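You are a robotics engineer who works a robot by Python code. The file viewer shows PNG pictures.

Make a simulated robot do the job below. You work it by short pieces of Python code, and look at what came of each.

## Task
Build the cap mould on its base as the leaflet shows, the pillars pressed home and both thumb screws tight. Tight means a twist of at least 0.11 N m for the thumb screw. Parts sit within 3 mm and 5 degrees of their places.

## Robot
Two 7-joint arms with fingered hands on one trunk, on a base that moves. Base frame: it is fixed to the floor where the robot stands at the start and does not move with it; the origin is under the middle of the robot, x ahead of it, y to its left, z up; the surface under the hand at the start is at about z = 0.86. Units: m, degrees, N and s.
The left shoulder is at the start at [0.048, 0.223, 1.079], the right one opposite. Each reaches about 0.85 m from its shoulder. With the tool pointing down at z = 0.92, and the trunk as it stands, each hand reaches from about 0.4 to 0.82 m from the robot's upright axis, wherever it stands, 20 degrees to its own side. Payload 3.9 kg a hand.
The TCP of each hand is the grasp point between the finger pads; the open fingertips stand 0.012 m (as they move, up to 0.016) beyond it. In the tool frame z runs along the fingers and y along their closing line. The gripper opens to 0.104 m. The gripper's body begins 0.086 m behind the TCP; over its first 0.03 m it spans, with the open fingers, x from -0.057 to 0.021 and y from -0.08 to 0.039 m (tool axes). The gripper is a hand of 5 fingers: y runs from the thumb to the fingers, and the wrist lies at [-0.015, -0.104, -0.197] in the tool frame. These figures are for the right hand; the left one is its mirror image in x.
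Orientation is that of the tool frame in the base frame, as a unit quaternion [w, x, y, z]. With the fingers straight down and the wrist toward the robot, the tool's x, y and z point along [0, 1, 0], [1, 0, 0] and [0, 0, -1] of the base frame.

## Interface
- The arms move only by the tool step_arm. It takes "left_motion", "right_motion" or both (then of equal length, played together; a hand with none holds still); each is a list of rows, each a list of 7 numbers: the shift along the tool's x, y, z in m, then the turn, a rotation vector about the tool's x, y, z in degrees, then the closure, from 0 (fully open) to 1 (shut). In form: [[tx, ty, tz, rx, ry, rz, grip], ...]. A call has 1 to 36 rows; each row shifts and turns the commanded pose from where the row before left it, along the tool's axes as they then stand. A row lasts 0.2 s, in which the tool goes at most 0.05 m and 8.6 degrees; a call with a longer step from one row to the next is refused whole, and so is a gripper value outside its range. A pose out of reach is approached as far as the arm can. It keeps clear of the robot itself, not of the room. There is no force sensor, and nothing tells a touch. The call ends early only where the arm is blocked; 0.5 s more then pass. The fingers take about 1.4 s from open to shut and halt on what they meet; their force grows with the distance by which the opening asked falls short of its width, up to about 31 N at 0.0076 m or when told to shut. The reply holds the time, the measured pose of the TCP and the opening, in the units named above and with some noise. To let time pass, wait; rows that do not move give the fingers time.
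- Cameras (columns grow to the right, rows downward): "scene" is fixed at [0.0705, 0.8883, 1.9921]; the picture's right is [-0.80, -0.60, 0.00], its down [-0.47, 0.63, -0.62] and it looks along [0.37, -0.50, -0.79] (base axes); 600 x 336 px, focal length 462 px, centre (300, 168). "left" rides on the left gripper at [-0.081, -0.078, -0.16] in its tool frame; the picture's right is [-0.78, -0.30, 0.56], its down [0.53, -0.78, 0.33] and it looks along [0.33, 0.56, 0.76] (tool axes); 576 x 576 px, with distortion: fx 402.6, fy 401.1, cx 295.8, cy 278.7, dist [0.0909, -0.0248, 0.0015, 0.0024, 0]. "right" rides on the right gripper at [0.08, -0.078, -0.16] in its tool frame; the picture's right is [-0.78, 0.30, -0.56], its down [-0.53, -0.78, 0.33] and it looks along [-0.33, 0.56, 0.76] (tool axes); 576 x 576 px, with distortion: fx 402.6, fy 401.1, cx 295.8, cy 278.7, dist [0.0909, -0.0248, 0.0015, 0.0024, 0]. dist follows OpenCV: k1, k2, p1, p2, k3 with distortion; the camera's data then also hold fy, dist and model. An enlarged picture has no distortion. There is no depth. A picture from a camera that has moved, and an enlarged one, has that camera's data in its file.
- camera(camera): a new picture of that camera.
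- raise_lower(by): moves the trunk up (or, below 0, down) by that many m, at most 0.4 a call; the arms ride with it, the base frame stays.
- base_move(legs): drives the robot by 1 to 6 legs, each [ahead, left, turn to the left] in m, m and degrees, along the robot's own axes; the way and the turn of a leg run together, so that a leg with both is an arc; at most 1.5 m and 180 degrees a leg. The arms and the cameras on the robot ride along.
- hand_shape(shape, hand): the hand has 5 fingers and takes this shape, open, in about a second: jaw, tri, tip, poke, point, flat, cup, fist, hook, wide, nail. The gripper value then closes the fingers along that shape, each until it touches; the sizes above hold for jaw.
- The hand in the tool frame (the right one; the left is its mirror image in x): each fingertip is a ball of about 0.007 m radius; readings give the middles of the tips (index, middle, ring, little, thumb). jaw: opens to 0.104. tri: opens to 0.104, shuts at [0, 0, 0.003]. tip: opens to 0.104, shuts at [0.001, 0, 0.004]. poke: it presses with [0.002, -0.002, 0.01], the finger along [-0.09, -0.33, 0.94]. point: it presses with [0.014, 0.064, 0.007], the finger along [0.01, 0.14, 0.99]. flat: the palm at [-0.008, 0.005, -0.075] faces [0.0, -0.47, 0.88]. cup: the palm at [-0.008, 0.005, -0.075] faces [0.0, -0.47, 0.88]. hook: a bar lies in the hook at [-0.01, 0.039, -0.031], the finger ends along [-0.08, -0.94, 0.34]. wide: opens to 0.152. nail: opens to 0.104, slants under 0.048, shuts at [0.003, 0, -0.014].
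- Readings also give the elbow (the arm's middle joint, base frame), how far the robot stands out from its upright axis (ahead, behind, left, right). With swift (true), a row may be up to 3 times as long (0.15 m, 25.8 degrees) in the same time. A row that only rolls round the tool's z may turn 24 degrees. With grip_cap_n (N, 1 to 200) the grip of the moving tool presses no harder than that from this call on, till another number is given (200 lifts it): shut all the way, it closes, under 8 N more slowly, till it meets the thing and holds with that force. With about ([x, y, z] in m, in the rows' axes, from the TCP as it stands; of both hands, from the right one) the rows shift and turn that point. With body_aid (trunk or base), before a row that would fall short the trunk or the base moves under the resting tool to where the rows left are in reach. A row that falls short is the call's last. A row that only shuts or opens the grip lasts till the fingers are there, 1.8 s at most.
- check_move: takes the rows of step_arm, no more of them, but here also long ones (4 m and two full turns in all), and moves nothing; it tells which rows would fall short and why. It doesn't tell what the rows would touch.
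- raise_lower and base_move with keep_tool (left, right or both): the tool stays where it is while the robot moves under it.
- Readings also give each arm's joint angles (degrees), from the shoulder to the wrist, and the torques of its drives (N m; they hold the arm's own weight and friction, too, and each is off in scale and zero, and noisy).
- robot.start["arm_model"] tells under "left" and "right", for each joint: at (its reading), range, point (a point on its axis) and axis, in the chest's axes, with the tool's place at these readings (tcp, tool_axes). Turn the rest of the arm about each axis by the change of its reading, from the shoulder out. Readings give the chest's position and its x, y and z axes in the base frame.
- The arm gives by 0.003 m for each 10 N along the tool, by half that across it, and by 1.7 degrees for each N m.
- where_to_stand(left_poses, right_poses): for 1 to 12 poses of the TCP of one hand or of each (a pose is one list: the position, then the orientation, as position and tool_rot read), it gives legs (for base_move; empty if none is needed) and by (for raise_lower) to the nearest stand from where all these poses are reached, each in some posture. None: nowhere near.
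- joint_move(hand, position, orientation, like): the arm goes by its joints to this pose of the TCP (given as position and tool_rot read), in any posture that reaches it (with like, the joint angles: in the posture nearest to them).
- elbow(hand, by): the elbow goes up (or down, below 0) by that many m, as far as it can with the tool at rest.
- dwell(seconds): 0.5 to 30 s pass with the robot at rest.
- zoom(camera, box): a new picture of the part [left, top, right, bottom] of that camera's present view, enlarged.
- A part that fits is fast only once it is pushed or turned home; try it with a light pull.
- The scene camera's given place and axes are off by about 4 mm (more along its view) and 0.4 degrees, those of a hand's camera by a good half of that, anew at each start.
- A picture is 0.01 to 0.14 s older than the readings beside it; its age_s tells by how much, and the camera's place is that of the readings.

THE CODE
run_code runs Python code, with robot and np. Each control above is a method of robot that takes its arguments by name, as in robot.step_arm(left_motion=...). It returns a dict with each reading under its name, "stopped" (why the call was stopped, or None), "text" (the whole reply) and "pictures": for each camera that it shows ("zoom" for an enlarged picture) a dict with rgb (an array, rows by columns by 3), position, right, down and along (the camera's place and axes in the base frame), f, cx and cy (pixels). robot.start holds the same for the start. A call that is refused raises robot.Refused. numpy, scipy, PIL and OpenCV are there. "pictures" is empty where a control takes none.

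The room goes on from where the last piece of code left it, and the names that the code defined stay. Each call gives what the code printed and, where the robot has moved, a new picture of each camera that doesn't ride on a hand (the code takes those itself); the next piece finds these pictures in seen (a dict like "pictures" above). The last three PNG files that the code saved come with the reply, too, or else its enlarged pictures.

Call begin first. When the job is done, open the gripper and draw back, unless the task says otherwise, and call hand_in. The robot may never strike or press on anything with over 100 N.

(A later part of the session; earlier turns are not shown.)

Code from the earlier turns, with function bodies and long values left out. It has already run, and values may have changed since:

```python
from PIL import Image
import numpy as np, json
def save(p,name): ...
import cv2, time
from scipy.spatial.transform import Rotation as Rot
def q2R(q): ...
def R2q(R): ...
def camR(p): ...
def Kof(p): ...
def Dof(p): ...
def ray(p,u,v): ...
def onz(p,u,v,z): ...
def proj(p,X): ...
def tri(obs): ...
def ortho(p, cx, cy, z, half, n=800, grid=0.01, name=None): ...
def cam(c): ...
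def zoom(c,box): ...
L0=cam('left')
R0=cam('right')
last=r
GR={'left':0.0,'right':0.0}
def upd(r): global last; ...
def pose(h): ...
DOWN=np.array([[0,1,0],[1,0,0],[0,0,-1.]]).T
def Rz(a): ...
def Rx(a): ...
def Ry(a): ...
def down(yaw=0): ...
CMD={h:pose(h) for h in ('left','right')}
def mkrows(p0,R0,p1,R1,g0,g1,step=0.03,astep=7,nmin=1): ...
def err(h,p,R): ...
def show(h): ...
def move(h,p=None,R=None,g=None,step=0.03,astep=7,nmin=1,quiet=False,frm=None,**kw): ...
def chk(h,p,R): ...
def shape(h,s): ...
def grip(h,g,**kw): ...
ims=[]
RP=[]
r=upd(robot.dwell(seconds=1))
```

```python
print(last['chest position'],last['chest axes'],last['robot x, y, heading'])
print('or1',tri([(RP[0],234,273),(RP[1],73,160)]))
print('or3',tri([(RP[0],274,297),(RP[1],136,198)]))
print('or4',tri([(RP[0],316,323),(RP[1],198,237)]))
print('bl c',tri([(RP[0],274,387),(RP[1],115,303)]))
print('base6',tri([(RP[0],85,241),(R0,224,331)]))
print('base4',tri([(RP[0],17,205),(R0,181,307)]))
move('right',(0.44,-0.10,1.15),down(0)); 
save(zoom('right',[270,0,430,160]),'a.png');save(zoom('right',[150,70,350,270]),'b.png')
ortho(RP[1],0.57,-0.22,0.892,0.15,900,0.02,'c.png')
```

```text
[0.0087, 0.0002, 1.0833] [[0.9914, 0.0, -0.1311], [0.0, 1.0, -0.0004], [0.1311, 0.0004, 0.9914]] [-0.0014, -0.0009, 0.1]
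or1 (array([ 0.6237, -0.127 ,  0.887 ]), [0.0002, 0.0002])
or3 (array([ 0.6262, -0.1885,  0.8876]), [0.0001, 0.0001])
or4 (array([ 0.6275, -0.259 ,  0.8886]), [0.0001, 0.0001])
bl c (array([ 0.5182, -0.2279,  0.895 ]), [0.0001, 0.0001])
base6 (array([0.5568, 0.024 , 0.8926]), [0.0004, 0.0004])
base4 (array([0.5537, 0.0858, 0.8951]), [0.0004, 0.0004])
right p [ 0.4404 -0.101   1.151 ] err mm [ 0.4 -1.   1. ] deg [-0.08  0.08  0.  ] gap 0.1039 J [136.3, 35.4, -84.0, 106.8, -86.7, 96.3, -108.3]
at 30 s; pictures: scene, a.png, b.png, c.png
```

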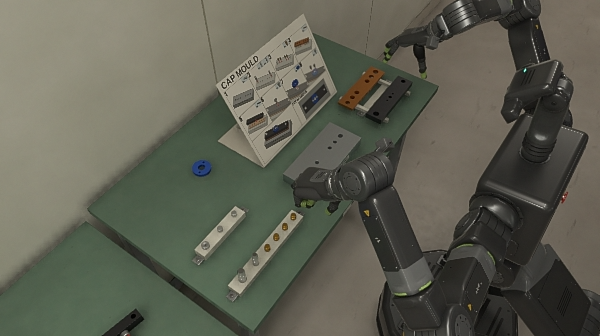

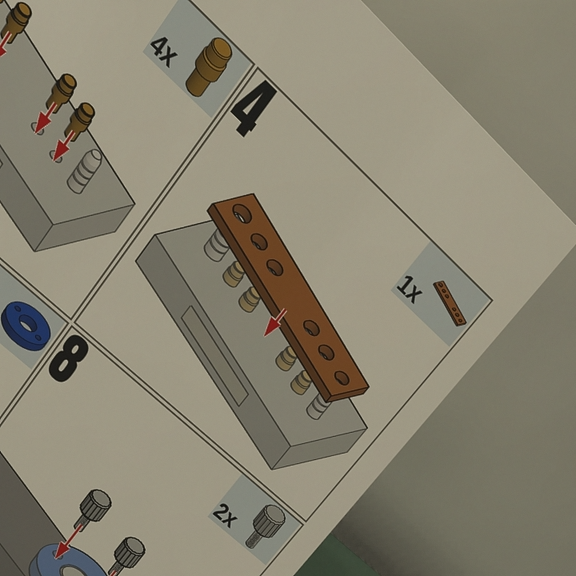

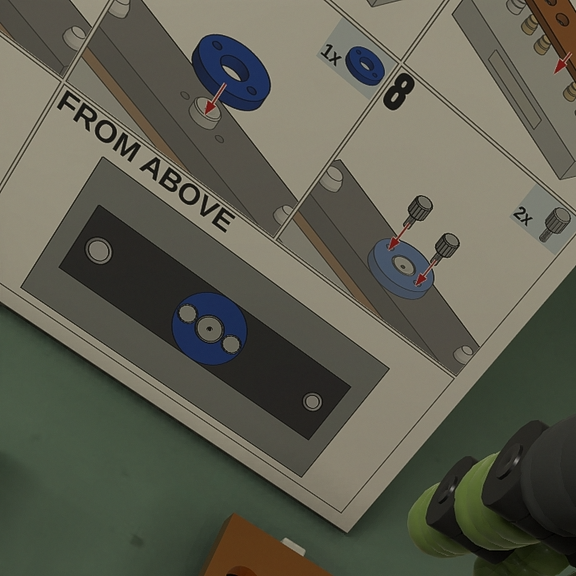

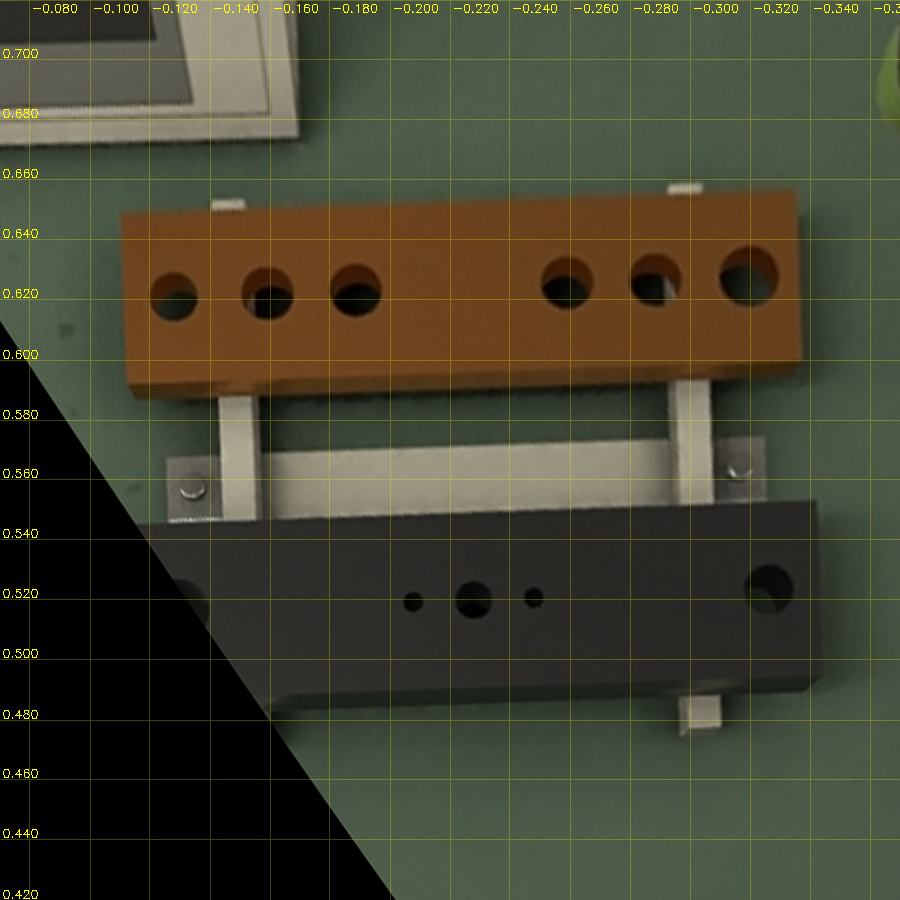

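```python
from scipy.optimize import least_squares
from scipy.ndimage import map_coordinates, gaussian_filter
CAL={'left':np.zeros(6),'right':np.zeros(6),'scene':np.zeros(6)}
def fix(p,c,cal=None):
    cal=CAL[c] if cal is None else cal
    q=dict(p); raw=p.get('raw',(np.array(p['position'],float),camR(p)))
    pos,C=raw
    U,_,Vt=np.linalg.svd(C); C=U@Vt
    q['raw']=raw; q['cam']=c
    q['position']=pos+C.T@cal[:3]
    C2=Rot.from_rotvec(cal[3:]).as_matrix().T@C
    q['right'],q['down'],q['along']=C2
    return q
def cam(c): return fix(robot.camera(camera=c)['pictures'][c],c)
def zoom(c,box): return fix(robot.zoom(camera=c,box=[int(round(b)) for b in box])['pictures']['zoom'],c)
def zoomat(c,X,half,p=None):
    p=cam(c) if p is None else p
    u,v=proj(p,X)[0]; d=(np.array(X)-p['position'])@p['along']
    H,W=p['rgb'].shape[:2]
    hw=max(half*p['f']/d,W/12 if c!='scene' else 28); hv=hw; hu=hw*W/H
    if not(0<u<W and 0<v<H): return None
    u=np.clip(u,hu,W-hu); v=np.clip(v,hv,H-hv)
    return zoom(c,[u-hu,v-hv,u+hu,v+hv])
def fitcirc(p,C,r,w=0.002,sign=0,arc=(0,360),n=120,draw=None,fixr=False,chan=None,it=3,tol=0.00015):
    img=np.asarray(p['rgb'],float)
    img=gaussian_filter(img,(1,1,0))
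    C=np.array(C,float); th=np.radians(np.linspace(arc[0],arc[1],n,endpoint=False))
    for k in range(it):
        rr=r+np.linspace(-w,w,81)
        P=C+np.stack([np.outer(np.cos(th),rr),np.outer(np.sin(th),rr),np.zeros((n,81))],-1)
        uv=proj(p,P.reshape(-1,3)); 
        v=np.stack([map_coordinates(img[...,ch],[uv[:,1],uv[:,0]],order=1,mode='nearest').reshape(n,81) for ch in range(3)],-1)
        gr=np.gradient(gaussian_filter(v,(0.5,1,0)),axis=1)
        if chan is not None: g=gr@np.array(chan,float)
        elif sign==0: g=np.linalg.norm(gr,axis=2)
        else: g=sign*gr.sum(2)
        j=np.clip(g[:,1:-1].argmax(1)+1,1,79); ii=np.arange(n)
        a,b,c=g[ii,j-1],g[ii,j],g[ii,j+1]; dj=np.clip(0.5*(a-c)/(a-2*b+c-1e-9),-1,1)
        re=r-w+(j+dj)*2*w/80
        pts=C[:2]+np.stack([np.cos(th)*re,np.sin(th)*re],1)
        # ransac
        best=None; rng=np.random.default_rng(0)
        for t in range(150):
            s=pts[rng.choice(n,3,replace=False)]
            A=np.c_[2*s,np.ones(3)]
            try: x=np.linalg.solve(A,(s**2).sum(1))
            except: continue
            r2=x[2]+x[0]**2+x[1]**2
            if r2<=0 or abs(np.sqrt(r2)-r)>(0.0003 if fixr else w): continue
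            e=np.abs(np.linalg.norm(pts-x[:2],axis=1)-np.sqrt(r2)); sc=np.minimum(e,tol*1.5).sum()
            if best is None or sc<best[0]: best=(sc,[x[0],x[1],np.sqrt(r2)])
        x0=best[1] if best else [C[0],C[1],r]
        f=lambda x:(np.linalg.norm(pts-x[:2],axis=1)-(r if fixr else x[2]))/tol
        s=least_squares(f,x0,loss='cauchy',x_scale=1e-3)
        C=np.array([s.x[0],s.x[1],C[2]]); r=r if fixr else s.x[2]; inl=(np.abs(s.fun)<1.5).mean(); w=max(w*0.5,0.0006)
    if draw is not None:
        t=np.linspace(0,2*np.pi,48,endpoint=False)
        for u,v in proj(p,C+r*np.stack([np.cos(t),np.sin(t),0*t],1)): cv2.circle(draw,(int(round(u)),int(round(v))),1,(255,0,0),-1)
    return C,r,inl
def tile(ims,name,cols=3,sz=None):
    ims=[np.asarray(i['rgb'] if isinstance(i,dict) else i).astype('uint8') for i in ims]
    if sz: ims=[cv2.resize(i,(sz,int(sz*i.shape[0]/i.shape[1])),interpolation=cv2.INTER_AREA) for i in ims]
    H=max(i.shape[0] for i in ims); W=max(i.shape[1] for i in ims); cols=min(cols,len(ims)); rows=-(-len(ims)//cols)
    o=np.zeros((rows*H,cols*W,3),'uint8')
    for k,i in enumerate(ims): o[k//cols*H:k//cols*H+i.shape[0],k%cols*W:k%cols*W+i.shape[1]]=i
    Image.fromarray(o).save(name)
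HB=np.array([[0.5505,0.2195,0.893],[0.5515,0.1875,0.893],[0.5525,0.1575,0.893],[0.555,0.086,0.893],[0.556,0.056,0.893],[0.557,0.024,0.893]])
HR=[0.0102,0.0063,0.0063,0.0063,0.0063,0.0085]
move('left',(0.48,0.25,1.03),down(-10))
p=cam('left'); save(p,'a.png'); ims=[]
for X,r0 in zip(HB,HR):
    z=zoomat('left',X,0.02,p)
    if z is None: continue
    d=np.array(z['rgb']).copy(); print(fitcirc(z,X,r0,0.004,draw=d)); ims.append(d)
tile(ims,'b.png',3,400)
```

```text
left p [0.478  0.2488 1.0283] err mm [-2.  -1.2 -1.7] deg [ 0.24 -0.1  -0.3 ] gap 0.0411 J [-12.8, 130.5, 31.6, 116.5, 101.4, -48.1, 42.5]
(array([0.5494, 0.2193, 0.893 ]), np.float64(0.010412834010162825), np.float64(1.0))
(array([0.5505, 0.1873, 0.893 ]), np.float64(0.006421710728566181), np.float64(1.0))
(array([0.5514, 0.1573, 0.893 ]), np.float64(0.006415273363329578), np.float64(1.0))
(array([0.5538, 0.0852, 0.893 ]), np.float64(0.006414350576768682), np.float64(0.9333333333333333))
(array([0.5548, 0.0552, 0.893 ]), np.float64(0.0063976634153868955), np.float64(0.8833333333333333))
at 33 s; pictures: scene, a.png, b.png
```

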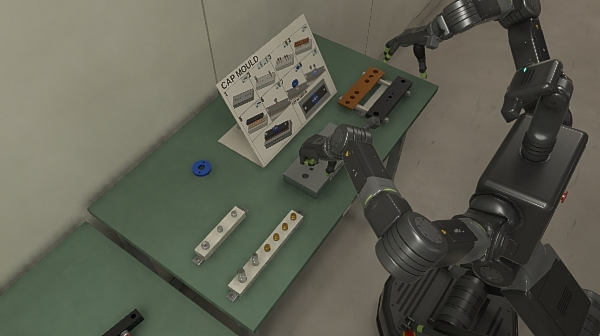

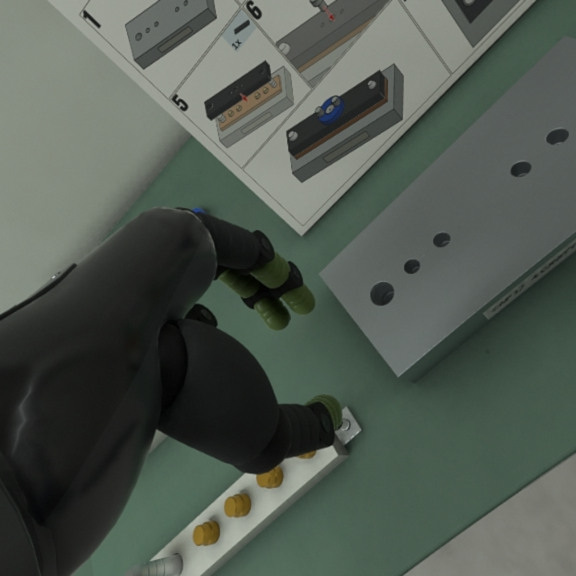

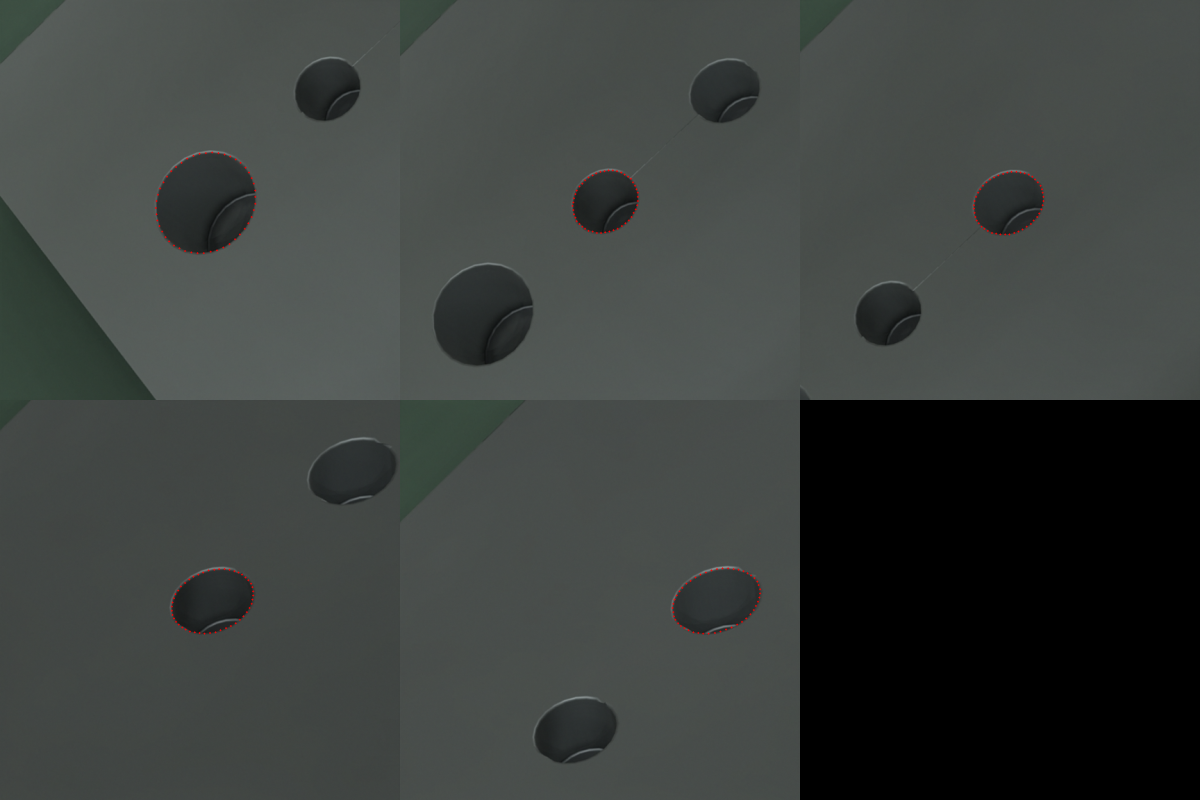

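```python
HB=np.array([[0.5494,0.2193,0.893],[0.5505,0.1873,0.893],[0.5514,0.1573,0.893],[0.5538,0.0852,0.893],[0.5548,0.0552,0.893],[0.5558,0.0232,0.893]])
HR=[0.0104,0.0064,0.0064,0.0064,0.0064,0.0084]
OBS=[]; VIEW=[0]
def settle(t=0.5): return upd(robot.dwell(seconds=t))
def observe(c,idx=range(6),w=0.003):
    settle(); p=cam(c); out=[]; VIEW[0]+=1
    for i in idx:
        z=zoomat(c,HB[i],0.02,p)
        if z is None: continue
        C,r,inl=fitcirc(z,HB[i],HR[i],w)
        if inl>0.75 and abs(r-HR[i])<0.0004:
            u,v=proj(z,C)[0]; zz={k:z[k] for k in z if k!='rgb'}
            OBS.append((c,VIEW[0],i,zz,u,v)); out.append((i,np.round((C-HB[i])[:2]*1000,1).tolist()))
    print(c,VIEW[0],out); return p
ps=[]
ps.append(observe('left'))
for P,R in [((0.52,0.24,0.97),down(-25)),((0.54,0.22,0.96),down(-50)),((0.50,0.25,1.0),down(-40)@Rx(15)),((0.50,0.25,1.0),down(-30)@Ry(-15)),((0.5,0.2,1.06),down(-30)@Rx(-15)),((0.53,0.12,0.97),down(-40)),((0.53,0.12,0.97),down(-65))]:
    t=chk('left',P,R)
    if not t.startswith('every'): print(t[:200]); continue
    move('left',P,R); ps.append(observe('left'))
tile(ps,'a.png',4,350)
```

```text
left 1 [(0, [-1.3, -1.1]), (1, [-1.3, -1.1]), (2, [-1.2, -1.2]), (3, [-1.3, -1.3]), (4, [-1.2, -1.4])]
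left p [0.52   0.2382 0.9686] err mm [ 0.  -1.8 -1.4] deg [-0.1  -0.06 -0.16] gap 0.0411 J [-28.6, 129.9, 35.7, 109.1, 104.3, -38.2, 22.0]
left 2 [(0, [-0.0, -1.8]), (1, [-0.1, -1.8]), (2, [0.0, -1.7]), (3, [0.0, -1.7]), (4, [-0.0, -1.7]), (5, [0.1, -1.8])]
left p [0.5385 0.2199 0.959 ] err mm [-1.5 -0.1 -1. ] deg [ 0.36  0.01 -0.12] gap 0.0411 J [-44.5, 128.8, 51.3, 96.8, 123.7, -45.1, -20.1]
left 3 [(0, [1.2, -1.8]), (1, [1.2, -1.8]), (2, [1.3, -1.8]), (3, [1.4, -1.8]), (4, [1.5, -1.9]), (5, [1.6, -2.0])]
left p [0.4996 0.2508 0.9987] err mm [-0.4  0.8 -1.3] deg [ 0.12 -0.08 -0.14] gap 0.0411 J [-33.0, 133.2, 45.4, 97.0, 122.6, -60.8, -5.4]
left 4 [(0, [-0.1, -2.5]), (1, [-0.1, -2.4]), (2, [0.0, -2.4]), (3, [0.2, -2.3]), (4, [0.2, -2.3]), (5, [0.3, -2.4])]
left p [0.4975 0.2497 0.9983] err mm [-2.5 -0.3 -1.7] deg [0.02 0.28 0.13] gap 0.0411 J [-33.1, 119.7, 45.4, 102.0, 126.1, -48.9, 1.2]
left 5 [(0, [0.1, -1.4]), (1, [0.1, -1.3]), (2, [0.2, -1.2]), (3, [0.4, -0.9]), (4, [0.4, -0.9]), (5, [0.5, -0.8])]
left p [0.498  0.1987 1.0594] err mm [-2.  -1.3 -0.6] deg [ 0.35  0.09 -0.06] gap 0.0411 J [-18.1, 124.1, 40.0, 117.4, 100.4, -35.0, 26.4]
left 6 [(0, [0.3, -2.2]), (1, [0.2, -2.1]), (2, [0.3, -2.0]), (3, [0.2, -1.8]), (4, [0.3, -1.7]), (5, [0.3, -1.7])]
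left p [0.5299 0.1206 0.9686] err mm [-0.1  0.6 -1.4] deg [-0.1  -0.05 -0.1 ] gap 0.0411 J [-42.3, 141.4, 51.8, 104.1, 107.3, -38.0, 17.3]
left 7 [(0, [1.1, -1.0]), (3, [1.4, -0.6]), (4, [1.4, -0.5]), (5, [1.5, -0.5])]
left p [0.5294 0.1203 0.9683] err mm [-0.6  0.3 -1.7] deg [ 0.11  0.02 -0.29] gap 0.0411 J [-54.5, 138.2, 65.7, 94.4, 124.4, -49.3, -24.1]
left 8 [(0, [-1.1, -3.5]), (1, [-1.2, -3.5]), (3, [-1.2, -3.1]), (4, [-1.3, -3.1]), (5, [-1.3, -3.1])]
at 48 s; pictures: scene, a.png
```

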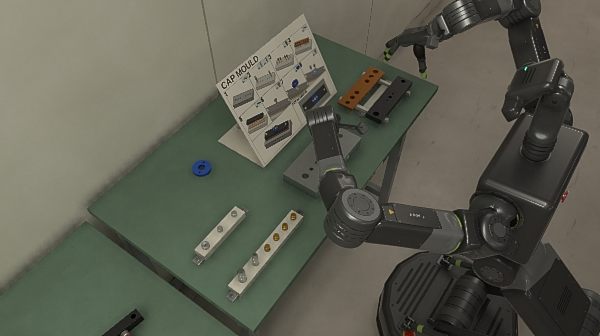

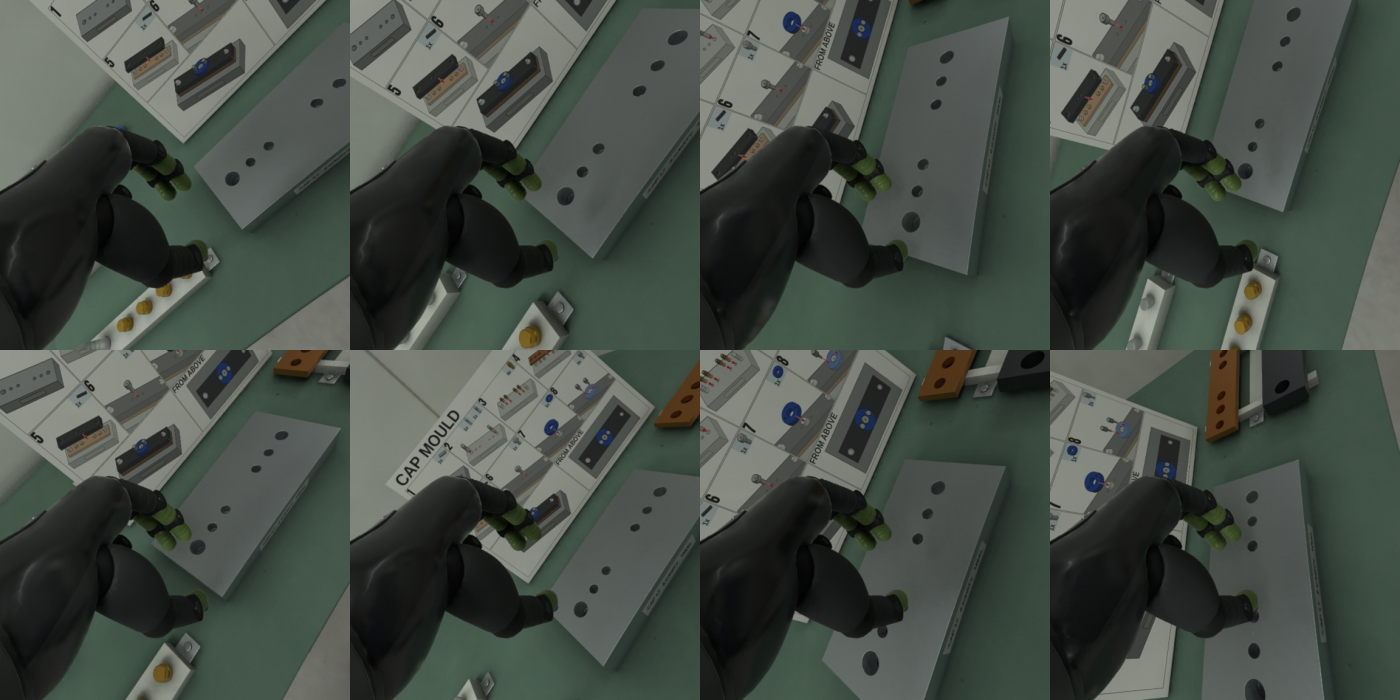

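```python
move('left',(0.53,0.14,0.97),down(-40))
pref=None
def trial(tag):
    global pref
    p=cam('left'); z=zoomat('left',HB[4],0.02,p); C,r,inl=fitcirc(z,HB[4],HR[4],0.004)
    # direction in camera frame
    c=camR(z)@(C-z['position']); 
    print(tag,'reading',np.round((pose('left')[0]-CMD['left'][0])*1000,1),'campos',z['position'],'apparent',np.round((C-HB[4])[:2]*1000,2),'n',np.round(c[:2]/c[2]*250,2),round(inl,2),last['left_joint angles'],last['chest position'])
trial('now')
for i in range(3): settle(); trial('dwell')
for i in range(4):
    upd(robot.step_arm(left_motion=[[0,0,0,0,0,0,GR['left']]])); trial('zero')
for i in range(4):
    move('left',(0.53,0.14,0.975),quiet=True); move('left',(0.53,0.14,0.97),quiet=True); trial('updown'); settle(); trial('  settled')
```

```text
left p [0.5283 0.1397 0.9694] err mm [-1.7 -0.3 -0.6] deg [0.06 0.15 0.05] gap 0.0411 J [-41.8, 138.6, 51.0, 104.4, 108.1, -38.7, 14.3]
now reading [-1.7 -0.3 -0.6] campos [0.4154 0.127  1.1267] apparent [-1.37 -1.5 ] n [ 54.41 -22.21] 0.97 [-41.8, 138.6, 51.0, 104.4, 108.1, -38.7, 14.3] [0.0093, -0.0001, 1.0841]
dwell reading [-1.9  0.7 -1.5] campos [0.4178 0.1269 1.1276] apparent [ 1.21 -2.5 ] n [ 54.85 -22.67] 0.95 [-41.7, 138.6, 51.1, 104.4, 108.2, -38.9, 14.1] [0.0096, -0.0, 1.0841]
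dwell reading [-1.8  0.7 -1.6] campos [0.418  0.1269 1.1276] apparent [ 1.41 -2.49] n [ 54.75 -22.66] 0.96 [-41.7, 138.5, 51.1, 104.4, 108.2, -38.9, 14.1] [0.0097, -0.0, 1.0841]
dwell reading [-1.8  0.7 -1.6] campos [0.418  0.127  1.1275] apparent [ 1.36 -2.39] n [ 54.73 -22.69] 0.97 [-41.7, 138.5, 51.1, 104.4, 108.2, -38.9, 14.1] [0.0097, -0.0, 1.0841]
zero reading [-1.8  0.7 -1.6] campos [0.418  0.127  1.1275] apparent [ 1.38 -2.39] n [ 54.72 -22.69] 0.96 [-41.7, 138.5, 51.1, 104.4, 108.2, -38.9, 14.1] [0.0097, -0.0, 1.0841]
zero reading [-1.8  0.7 -1.6] campos [0.418  0.1269 1.1276] apparent [ 1.43 -2.51] n [ 54.72 -22.68] 0.96 [-41.7, 138.5, 51.1, 104.4, 108.2, -38.9, 14.1] [0.0097, -0.0, 1.0841]
zero reading [-1.8  0.7 -1.6] campos [0.418  0.1269 1.1276] apparent [ 1.42 -2.49] n [ 54.73 -22.67] 0.96 [-41.7, 138.5, 51.1, 104.4, 108.2, -38.9, 14.1] [0.0097, -0.0, 1.0841]
zero reading [-1.8  0.7 -1.6] campos [0.418  0.1269 1.1276] apparent [ 1.42 -2.49] n [ 54.73 -22.66] 0.96 [-41.7, 138.6, 51.1, 104.4, 108.2, -38.9, 14.1] [0.0097, -0.0, 1.0841]
updown reading [-2.  -0.8 -2.1] campos [0.4182 0.1265 1.1273] apparent [ 1.24 -2.55] n [ 54.8  -22.38] 0.97 [-41.7, 138.7, 51.1, 104.4, 108.2, -38.8, 14.1] [0.0097, 0.0001, 1.0841]
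  settled reading [-2.  -0.8 -2. ] campos [0.4182 0.1264 1.1274] apparent [ 1.34 -2.46] n [ 54.69 -22.25] 0.97 [-41.7, 138.7, 51.1, 104.4, 108.2, -38.9, 14.1] [0.0097, -0.0, 1.0841]
updown reading [-1.6  0.2 -1. ] campos [0.4173 0.1264 1.1272] apparent [ 0.14 -2.7 ] n [ 54.94 -22.18] 0.95 [-41.7, 138.7, 51.1, 104.3, 108.3, -38.9, 14.0] [0.0098, -0.0, 1.0841]
  settled reading [-1.7  0.2 -0.9] campos [0.4172 0.1263 1.1273] apparent [ 0.22 -2.82] n [ 54.85 -22.24] 0.96 [-41.7, 138.7, 51.1, 104.3, 108.3, -38.9, 14.0] [0.0097, -0.0, 1.0841]
updown reading [-2.4 -0.2 -1. ] campos [0.417  0.1274 1.1269] apparent [ 0.42 -1.52] n [ 54.82 -22.8 ] 0.96 [-41.6, 138.6, 51.0, 104.4, 108.2, -38.8, 14.0] [0.0097, 0.0001, 1.0841]
  settled reading [-2.3 -0.5 -1.2] campos [0.4171 0.1271 1.1267] apparent [ 0.47 -1.69] n [ 54.65 -22.82] 0.95 [-41.7, 138.6, 51.0, 104.4, 108.2, -38.8, 14.0] [0.0097, -0.0, 1.0841]
updown reading [-1.2 -0.5 -2.3] campos [0.4174 0.1272 1.1268] apparent [ 0.44 -1.63] n [ 54.97 -22.73] 0.95 [-41.7, 138.6, 51.0, 104.4, 108.3, -38.8, 13.9] [0.0098, -0.0, 1.0841]
  settled reading [-1.3 -0.4 -2.2] campos [0.4173 0.1272 1.1268] apparent [ 0.48 -1.63] n [ 54.85 -22.81] 0.96 [-41.7, 138.6, 51.0, 104.4, 108.3, -38.8, 14.0] [0.0097, -0.0, 1.0841]
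at 58 s; pictures: scene, 198_zoom.png, 202_zoom.png, 205_zoom.png
```

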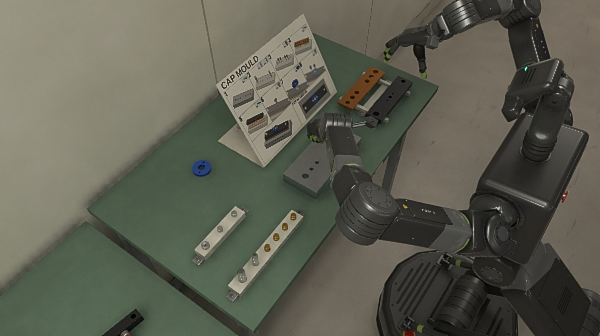

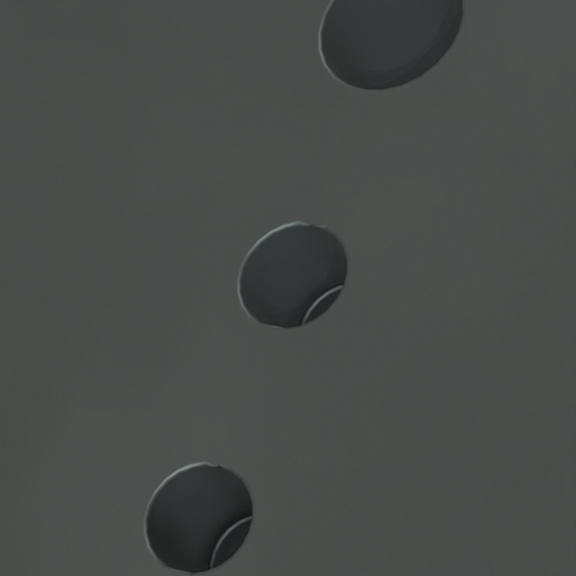

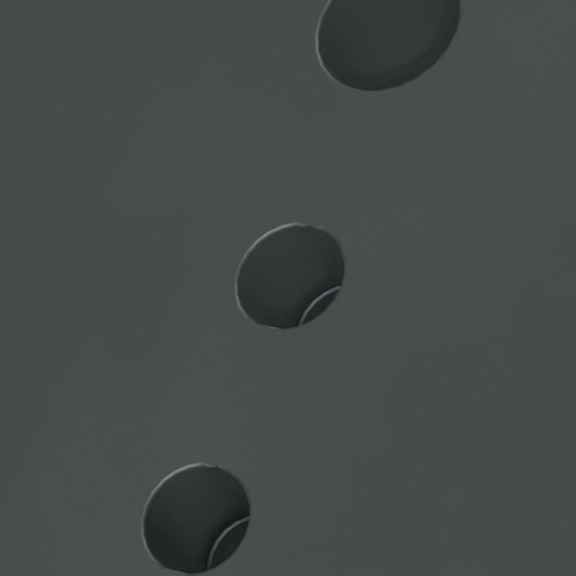

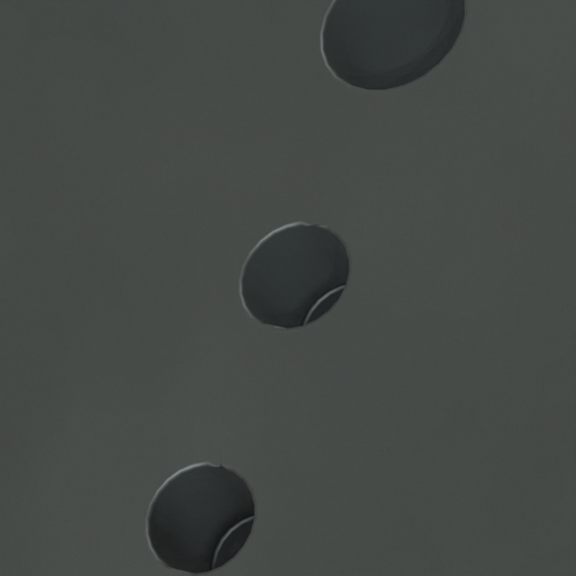

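```python
for P,R in [((0.55,0.20,0.96),down(-80)),((0.55,0.20,0.96),down(-40)),((0.54,0.21,0.96),down(-10)),((0.53,0.21,0.98),down(10)),((0.51,0.2,0.98),down(25)),((0.52,0.24,0.98),down(-20)@Ry(20)),((0.52,0.24,0.98),down(-20)@Ry(-20)),((0.52,0.24,0.98),down(-20)@Rx(20)),((0.52,0.24,0.98),down(-20)@Rx(-20)),((0.52,0.24,0.98),down(-20))]:
    t=chk('left',P,R)
    if not t.startswith('every'): print(t[:200]); continue
    move('left',P,R,quiet=True); observe('left',w=0.004)
move('left',(0.47,0.45,1.08),down(0))
```

```text
left 9 [(0, [0.5, -3.8]), (1, [0.5, -3.6]), (2, [0.6, -3.5]), (3, [0.7, -3.2]), (4, [0.7, -3.2]), (5, [0.8, -3.1])]
left 10 [(0, [0.0, -1.1]), (1, [0.0, -1.0]), (2, [0.1, -0.9]), (3, [0.3, -0.7]), (4, [0.3, -0.6]), (5, [0.4, -0.6])]
left 11 [(0, [-0.6, -0.5]), (1, [-0.7, -0.4]), (2, [-0.6, -0.3]), (3, [-0.6, 0.1])]
left 12 [(0, [-0.8, -1.8]), (1, [-0.9, -1.7]), (2, [-0.9, -1.7])]
left 13 [(0, [-1.3, -1.1]), (1, [-1.3, -1.1]), (2, [-1.3, -1.1])]
left 14 [(0, [1.8, -0.5]), (1, [1.7, -0.5]), (2, [1.6, -0.6]), (3, [1.3, -0.8]), (4, [1.2, -0.9])]
left 15 [(0, [-0.3, -0.9]), (1, [-0.3, -0.7]), (2, [-0.3, -0.5]), (3, [-0.2, -0.0]), (4, [-0.2, 0.1]), (5, [-0.1, 0.3])]
left 16 [(0, [0.2, -0.3]), (1, [0.2, -0.4]), (2, [0.3, -0.5]), (3, [0.2, -0.6]), (4, [0.2, -0.7])]
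left 17 [(0, [1.5, -1.1]), (1, [1.6, -1.1]), (2, [1.7, -1.1]), (3, [1.7, -1.0])]
left 18 [(0, [0.9, -0.6]), (1, [0.9, -0.5]), (2, [1.0, -0.5]), (3, [1.1, -0.4]), (4, [1.1, -0.4])]
left p [0.4685 0.4485 1.0777] err mm [-1.5 -1.5 -2.3] deg [ 0.    0.16 -0.16] gap 0.0411 J [-17.8, 103.0, 51.5, 98.4, 94.4, -78.1, 18.7]
at 81 s; pictures: scene, 293_zoom.png, 294_zoom.png, 295_zoom.png
```

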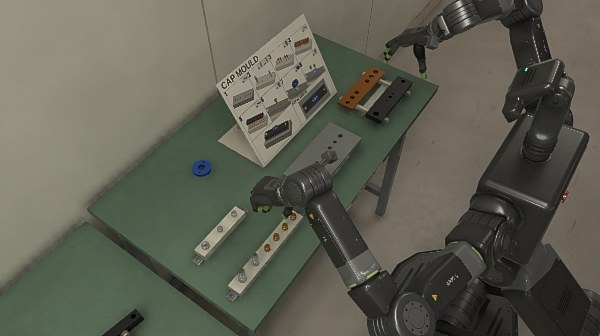

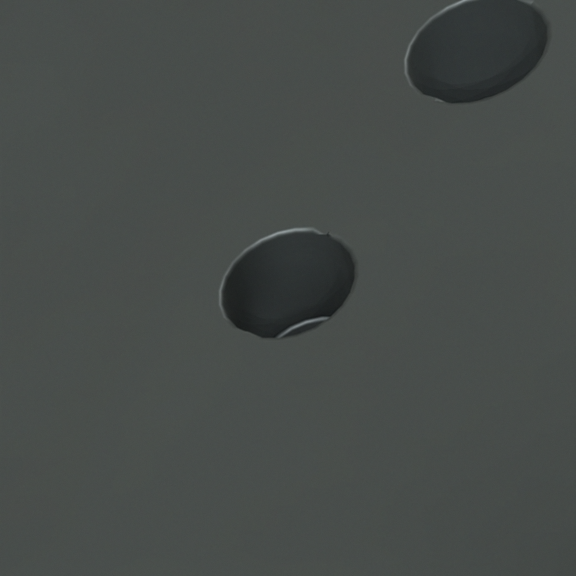

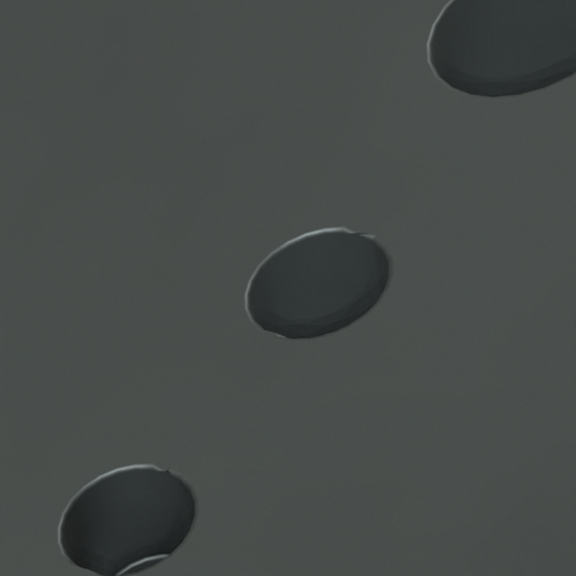

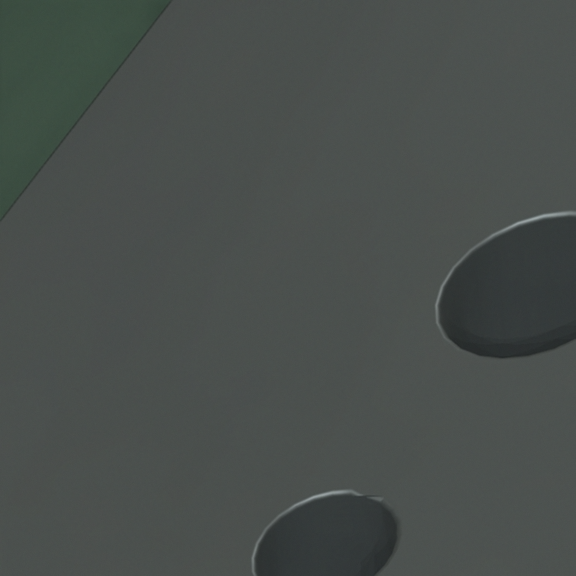

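```python
ps=[]
for P,R in [((0.5,0.0,1.03),down(10)),((0.53,0.0,0.98),down(25)),((0.54,0.02,0.97),down(50)),((0.55,0.03,0.97),down(80)),((0.54,0.02,0.97),down(40)),((0.53,0.02,0.98),down(5)),((0.51,0.03,0.99),down(-20)),((0.52,0.0,0.99),down(25)@Ry(20)),((0.52,0.0,0.99),down(25)@Ry(-20)),((0.52,0.0,0.99),down(25)@Rx(20)),((0.52,0.0,0.99),down(25)@Rx(-20)),((0.52,0.0,0.99),down(25))]:
    t=chk('right',P,R)
    if not t.startswith('every'): print(t[:200]); continue
    move('right',P,R,quiet=True); ps.append(observe('right',w=0.004))
show('right')
tile(ps,'a.png',4,300)
```

```text
right 19 [(1, [-0.9, 0.3]), (2, [-0.8, 0.1]), (3, [-0.7, -0.3]), (4, [-0.7, -0.5]), (5, [-0.6, -0.7])]
right 20 [(1, [-0.3, 1.4]), (2, [-0.3, 1.1]), (3, [-0.3, 0.6]), (4, [-0.3, 0.4]), (5, [-0.3, 0.2])]
right 21 [(0, [-2.2, 1.0]), (1, [-2.3, 0.7]), (2, [-2.2, 0.4]), (3, [-2.3, -0.2]), (4, [-2.4, -0.5]), (5, [-2.4, -0.7])]
right hand would fall short: row 1, 2 (row 1: joint 7 at its end (1 is at the shoulder); short by 0.003 m and 7.0 degrees; another posture of the arm reaches the last pose; with body_aid the robot loo
right 22 [(0, [-1.2, 2.7]), (1, [-1.3, 2.3]), (2, [-1.2, 2.0]), (3, [-1.3, 1.1]), (4, [-1.4, 0.8]), (5, [-1.4, 0.5])]
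right 23 [(2, [-0.0, 1.4]), (3, [-0.1, 0.8]), (4, [-0.1, 0.5]), (5, [-0.1, 0.2])]
right 24 [(3, [1.7, -0.0]), (4, [1.7, -0.2]), (5, [1.9, -0.4])]
right 25 [(0, [-0.8, 4.8]), (1, [-0.9, 4.3]), (2, [-0.9, 4.0]), (3, [-1.0, 3.1]), (4, [-1.1, 2.8]), (5, [-1.2, 2.5])]
right 26 [(1, [-1.8, 1.2]), (2, [-1.7, 1.1]), (3, [-1.7, 1.1]), (4, [-1.7, 1.0]), (5, [-1.7, 1.0])]
right 27 [(1, [-2.6, 1.6]), (2, [-2.5, 1.4]), (3, [-2.3, 1.0]), (4, [-2.3, 0.9]), (5, [-2.2, 0.8])]
right 28 [(1, [0.4, 1.8]), (2, [0.4, 1.5]), (3, [0.2, 0.9]), (4, [0.1, 0.6]), (5, [0.1, 0.3])]
right 29 [(0, [-1.9, 2.3]), (1, [-2.0, 2.0]), (2, [-1.9, 1.7]), (3, [-2.0, 1.2]), (4, [-2.0, 1.0]), (5, [-2.0, 0.8])]
right p [ 0.5182 -0.0005  0.9911] err mm [-1.8 -0.5  1.1] deg [ 0.04 -0.16  0.16] gap 0.1038 J [117.1, 26.0, -93.3, 102.0, -102.0, 68.7, -124.0]
at 103 s; pictures: scene, a.png
```

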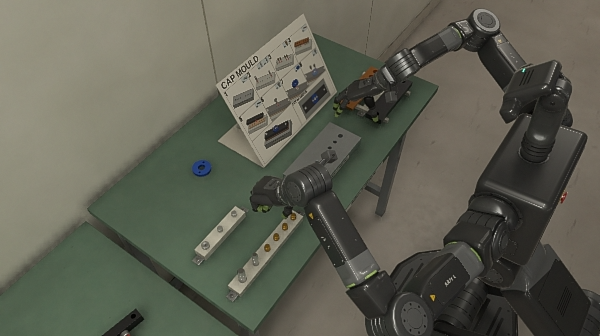

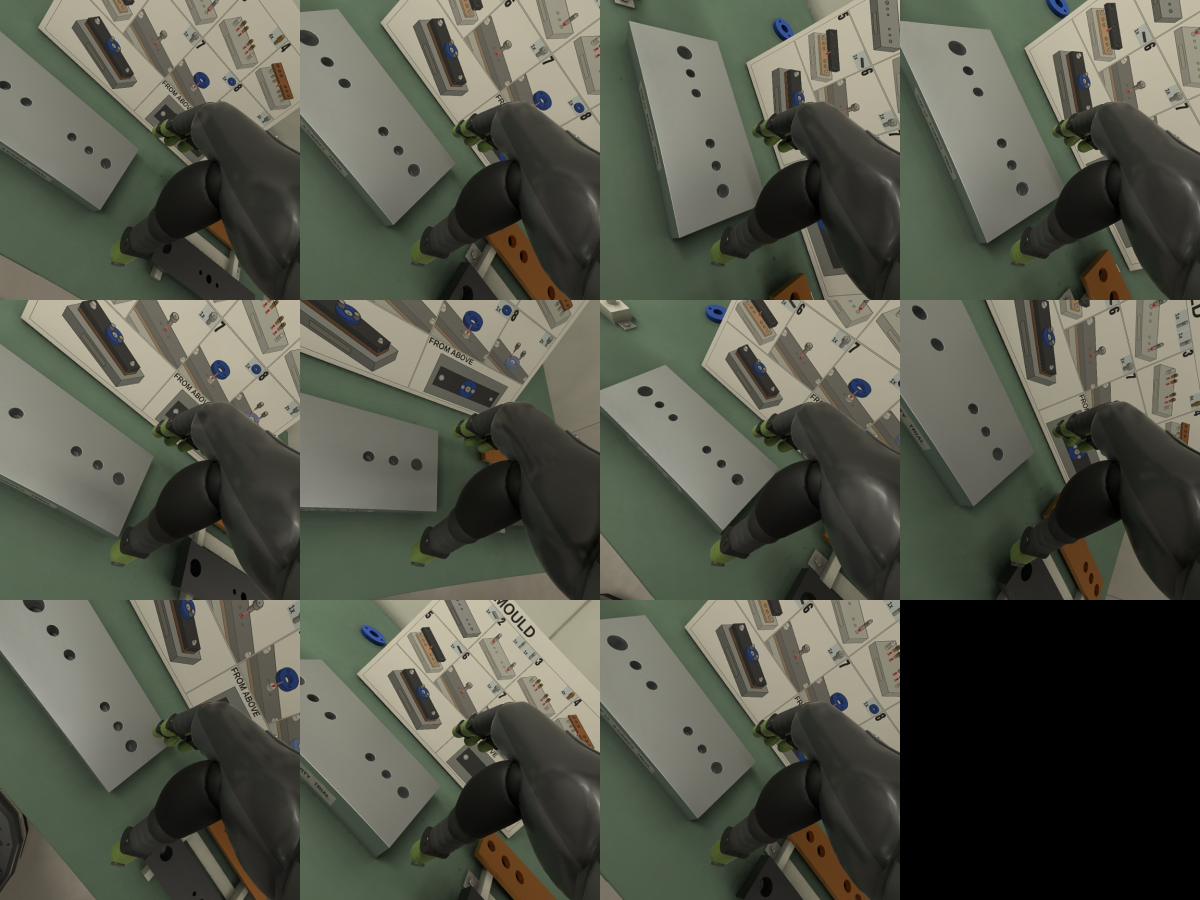

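```python
SP=np.array([0.098,0.066,0.036,-0.036,-0.066,-0.098])
def holes(b,sc=1): 
    a=np.radians(b[3]); return np.array(b[:3])+np.outer(SP*sc,[-np.sin(a),np.cos(a),0])
views=sorted({o[1] for o in OBS}); vi={v:k for k,v in enumerate(views)}
def resid(x,free_sc=False):
    cal={'left':x[0:6],'right':x[6:12]}; H=holes(x[12:16],1+x[16]); V=x[17:].reshape(-1,6); res=[]
    for c,v,i,z,u,w in OBS:
        q=fix(z,c,cal[c]+V[vi[v]]); d=(H[i]-q['position'])@q['along']
        res+=list((proj(q,H[i])[0]-[u,w])*d/q['f']/0.00005)
    res+=list((V/np.array([.0006]*3+[.0012]*3)).ravel())
    res+=list(x[:12]/np.array(([.002]*3+[.004]*3)*2)); res.append(x[16]/(0.01 if free_sc else 1e-5))
    return np.array(res)
x0=np.zeros(17+6*len(views)); x0[12:16]=[0.5526,0.1212,0.893,1.87]
for fs in (True,False):
    s=least_squares(resid,x0,x_scale=np.r_[[1e-3]*15,0.1,1e-3,[1e-3]*(6*len(views))],args=(fs,),max_nfev=12)
    x=s.x; cov=np.linalg.inv(s.jac.T@s.jac); sd=np.sqrt(np.diag(cov))
    print('left',x[:3]*1000,np.degrees(x[3:6]),'sd',sd[:3]*1000,np.degrees(sd[3:6]))
    print('right',x[6:9]*1000,np.degrees(x[9:12]))
    print('base',x[12:17],sd[12:17],'rms obs',np.sqrt((s.fun[:2*len(OBS)]**2).mean())*0.05)
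    V=x[17:].reshape(-1,6); print('view noise',V[:,:3].std(0)*1000,np.degrees(V[:,3:].std(0)))
    x0=x
```

```text
left [ 0.4302 -1.7426 -2.5846] [-0.1083  0.0865  0.0639] sd [0.4854 0.4041 0.6097] [0.0623 0.0641 0.0731]
right [2.7858 1.404  0.8556] [-0.2069 -0.0846 -0.0436]
base [0.5513 0.1184 0.8947 1.8564 0.0004] [0.0003 0.0003 0.0006 0.0909 0.0023] rms obs 0.01667652826745986
view noise [0.5185 0.4182 0.5194] [0.0316 0.0413 0.048 ]
left [ 0.4497 -1.7495 -2.5181] [-0.1083  0.0858  0.0642] sd [0.4741 0.4023 0.4971] [0.0623 0.064  0.0731]
right [2.744  1.373  0.9179] [-0.2072 -0.0841 -0.0436]
base [0.5513 0.1185 0.8948 1.8562 0.    ] [0.0003 0.0003 0.0006 0.0909 0.    ] rms obs 0.016680847225414568
view noise [0.5189 0.4193 0.5198] [0.0316 0.0413 0.048 ]
at 103 s; pictures: none, as the robot has not moved
```

```python
CAL['left']=x[0:6].copy(); CAL['right']=x[6:12].copy(); BASE=x[12:16].copy(); HB=holes(BASE); print(HB)
move('right',(0.45,-0.15,1.08),down(25),quiet=True)
move('left',(0.46,0.60,1.02),down(0)); settle(); A=cam('left'); A1=zoomat('left',(0.485,0.54,0.91),0.06,A); A2=zoomat('left',(0.49,0.45,0.90),0.05,A)
move('left',(0.48,0.60,1.0),down(-55)); settle(); B=cam('left'); B1=zoomat('left',(0.485,0.54,0.91),0.06,B);B2=zoomat('left',(0.49,0.45,0.90),0.05,B)
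tile([A,B],'a.png'); tile([A1,B1],'b.png'); tile([A2,B2],'c.png')
```

```text
[[0.5481 0.2164 0.8948]
 [0.5491 0.1844 0.8948]
 [0.5501 0.1544 0.8948]
 [0.5524 0.0825 0.8948]
 [0.5534 0.0525 0.8948]
 [0.5545 0.0205 0.8948]]
left p [0.4581 0.6004 1.0192] err mm [-1.9  0.4 -0.8] deg [ 0.16  0.   -0.16] gap 0.0411 J [-19.9, 94.3, 48.1, 78.3, 95.2, -74.4, -9.1]
left p [0.4785 0.5987 1.0003] err mm [-1.5 -1.3  0.3] deg [ 0.    0.   -0.09] gap 0.0411 J [-51.4, 117.4, 54.4, 31.4, 140.8, -96.1, -85.1]
Traceback (most recent call last):
  File "code17", line 6, in <module>
    tile([A,B],'a.png'); tile([A1,B1],'b.png'); tile([A2,B2],'c.png')
                                                ~~~~^^^^^^^^^^^^^^^^^
  File "code11", line 62, in tile
    ims=[np.asarray(i['rgb'] if isinstance(i,dict) else i).astype('uint8') for i in ims]
         ~~~~~~~~~~~~~~~~~~~~~~~~~~~~~~~~~~~~~~~~~~~~~~~~~~~~~~~~^^^^^^^^^
TypeError: int() argument must be a string, a bytes-like object or a real number, not 'NoneType'
at 110 s; pictures: scene, a.png, b.png
```

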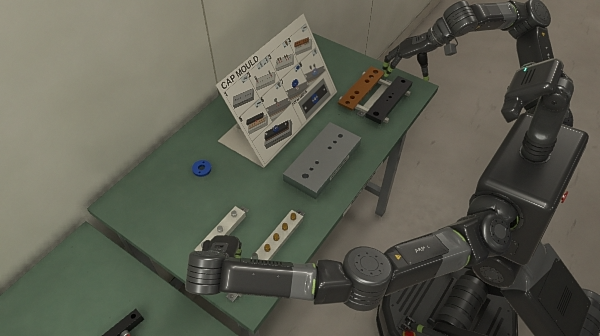

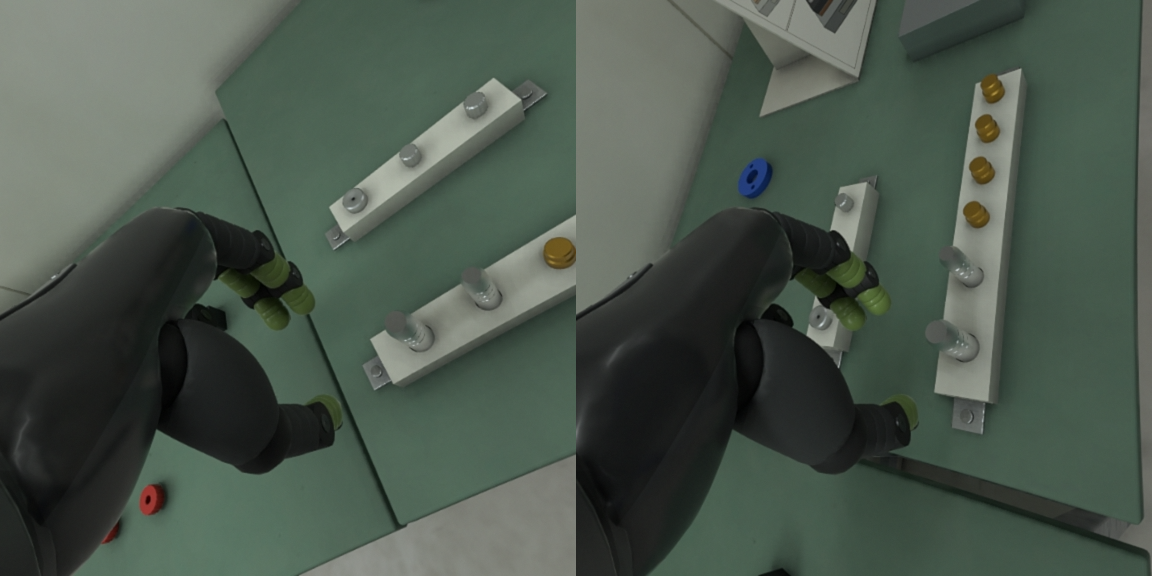

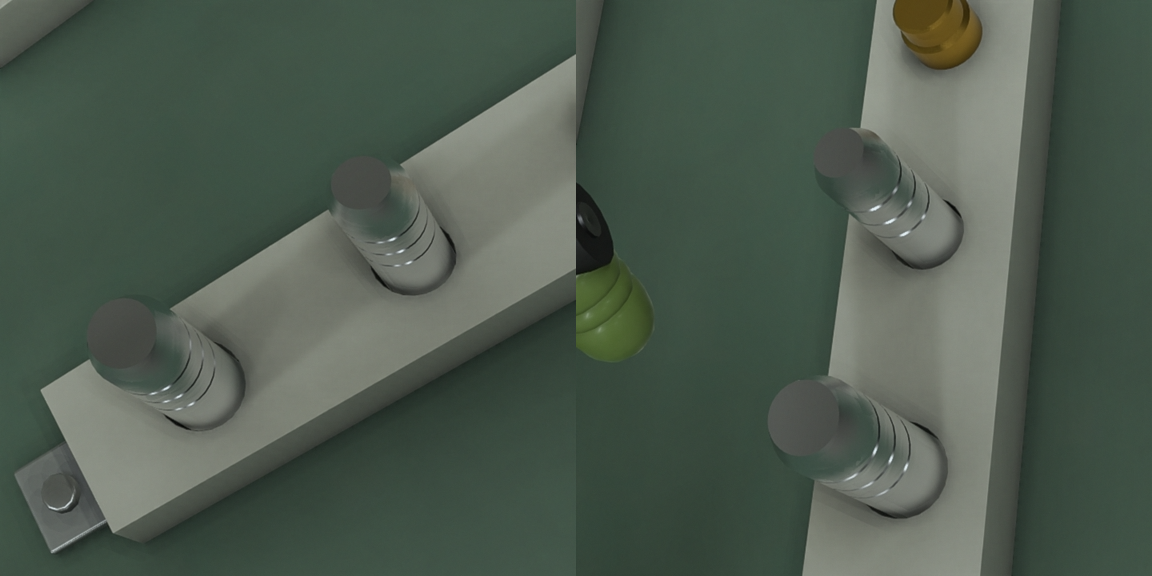

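```python
print('thick top',tri([(A1,122,332),(B1,804-576,417)]))
print('thin top',tri([(A1,361,182),(B1,839-576,153)]))
print('rack corner',tri([(A,371,339),(B,935-576,392)]),tri([(A,393,385),(B,990-576,403)]))
print('tab',tri([(A,377,370),(B,967-576,416)]))
print('core1',tri([(A,560,249),(B,973-576,210)]))
print('bush',tri([(A,353,199),(B,818-576,317)]))
print('screw2',tri([(A,476,100),(B,841-576,200)]))
print('ring',tri([(L0,347,116),(B,752-576,177),(R0,83,37)]))
move('left',(0.47,0.47,0.99),down(-20)); settle(); C=cam('left'); C1=zoomat('left',(0.49,0.40,0.90),0.07,C); C2=zoomat('left',(0.49,0.425,0.90),0.02,C)
tile([C,C1],'a.png'); tile([B2,C2],'b.png')
```

```text
thick top (array([0.4867, 0.5718, 0.9282]), [0.0013, 0.0013])
thin top (array([0.4887, 0.5171, 0.9279]), [0.0013, 0.0013])
rack corner (array([0.5052, 0.607 , 0.8791]), [0.0013, 0.0013]) (array([0.4647, 0.6069, 0.8794]), [0.0015, 0.0015])
tab (array([0.4858, 0.6185, 0.8633]), [0.0016, 0.0016])
core1 (array([0.4899, 0.4668, 0.8941]), [0.0009, 0.0009])
bush (array([0.6262, 0.5618, 0.8927]), [0.0012, 0.0012])
screw2 (array([0.6327, 0.4402, 0.8938]), [0.0009, 0.0009])
ring (array([0.8331, 0.3685, 0.8702]), [0.001, 0.0004, 0.0013])
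left p [0.4684 0.4686 0.9901] err mm [-1.6 -1.4  0.1] deg [-0.09 -0.07 -0.2 ] gap 0.0411 J [-24.5, 95.2, 47.5, 95.7, 102.6, -68.2, -10.9]
at 112 s; pictures: scene, a.png, b.png
```

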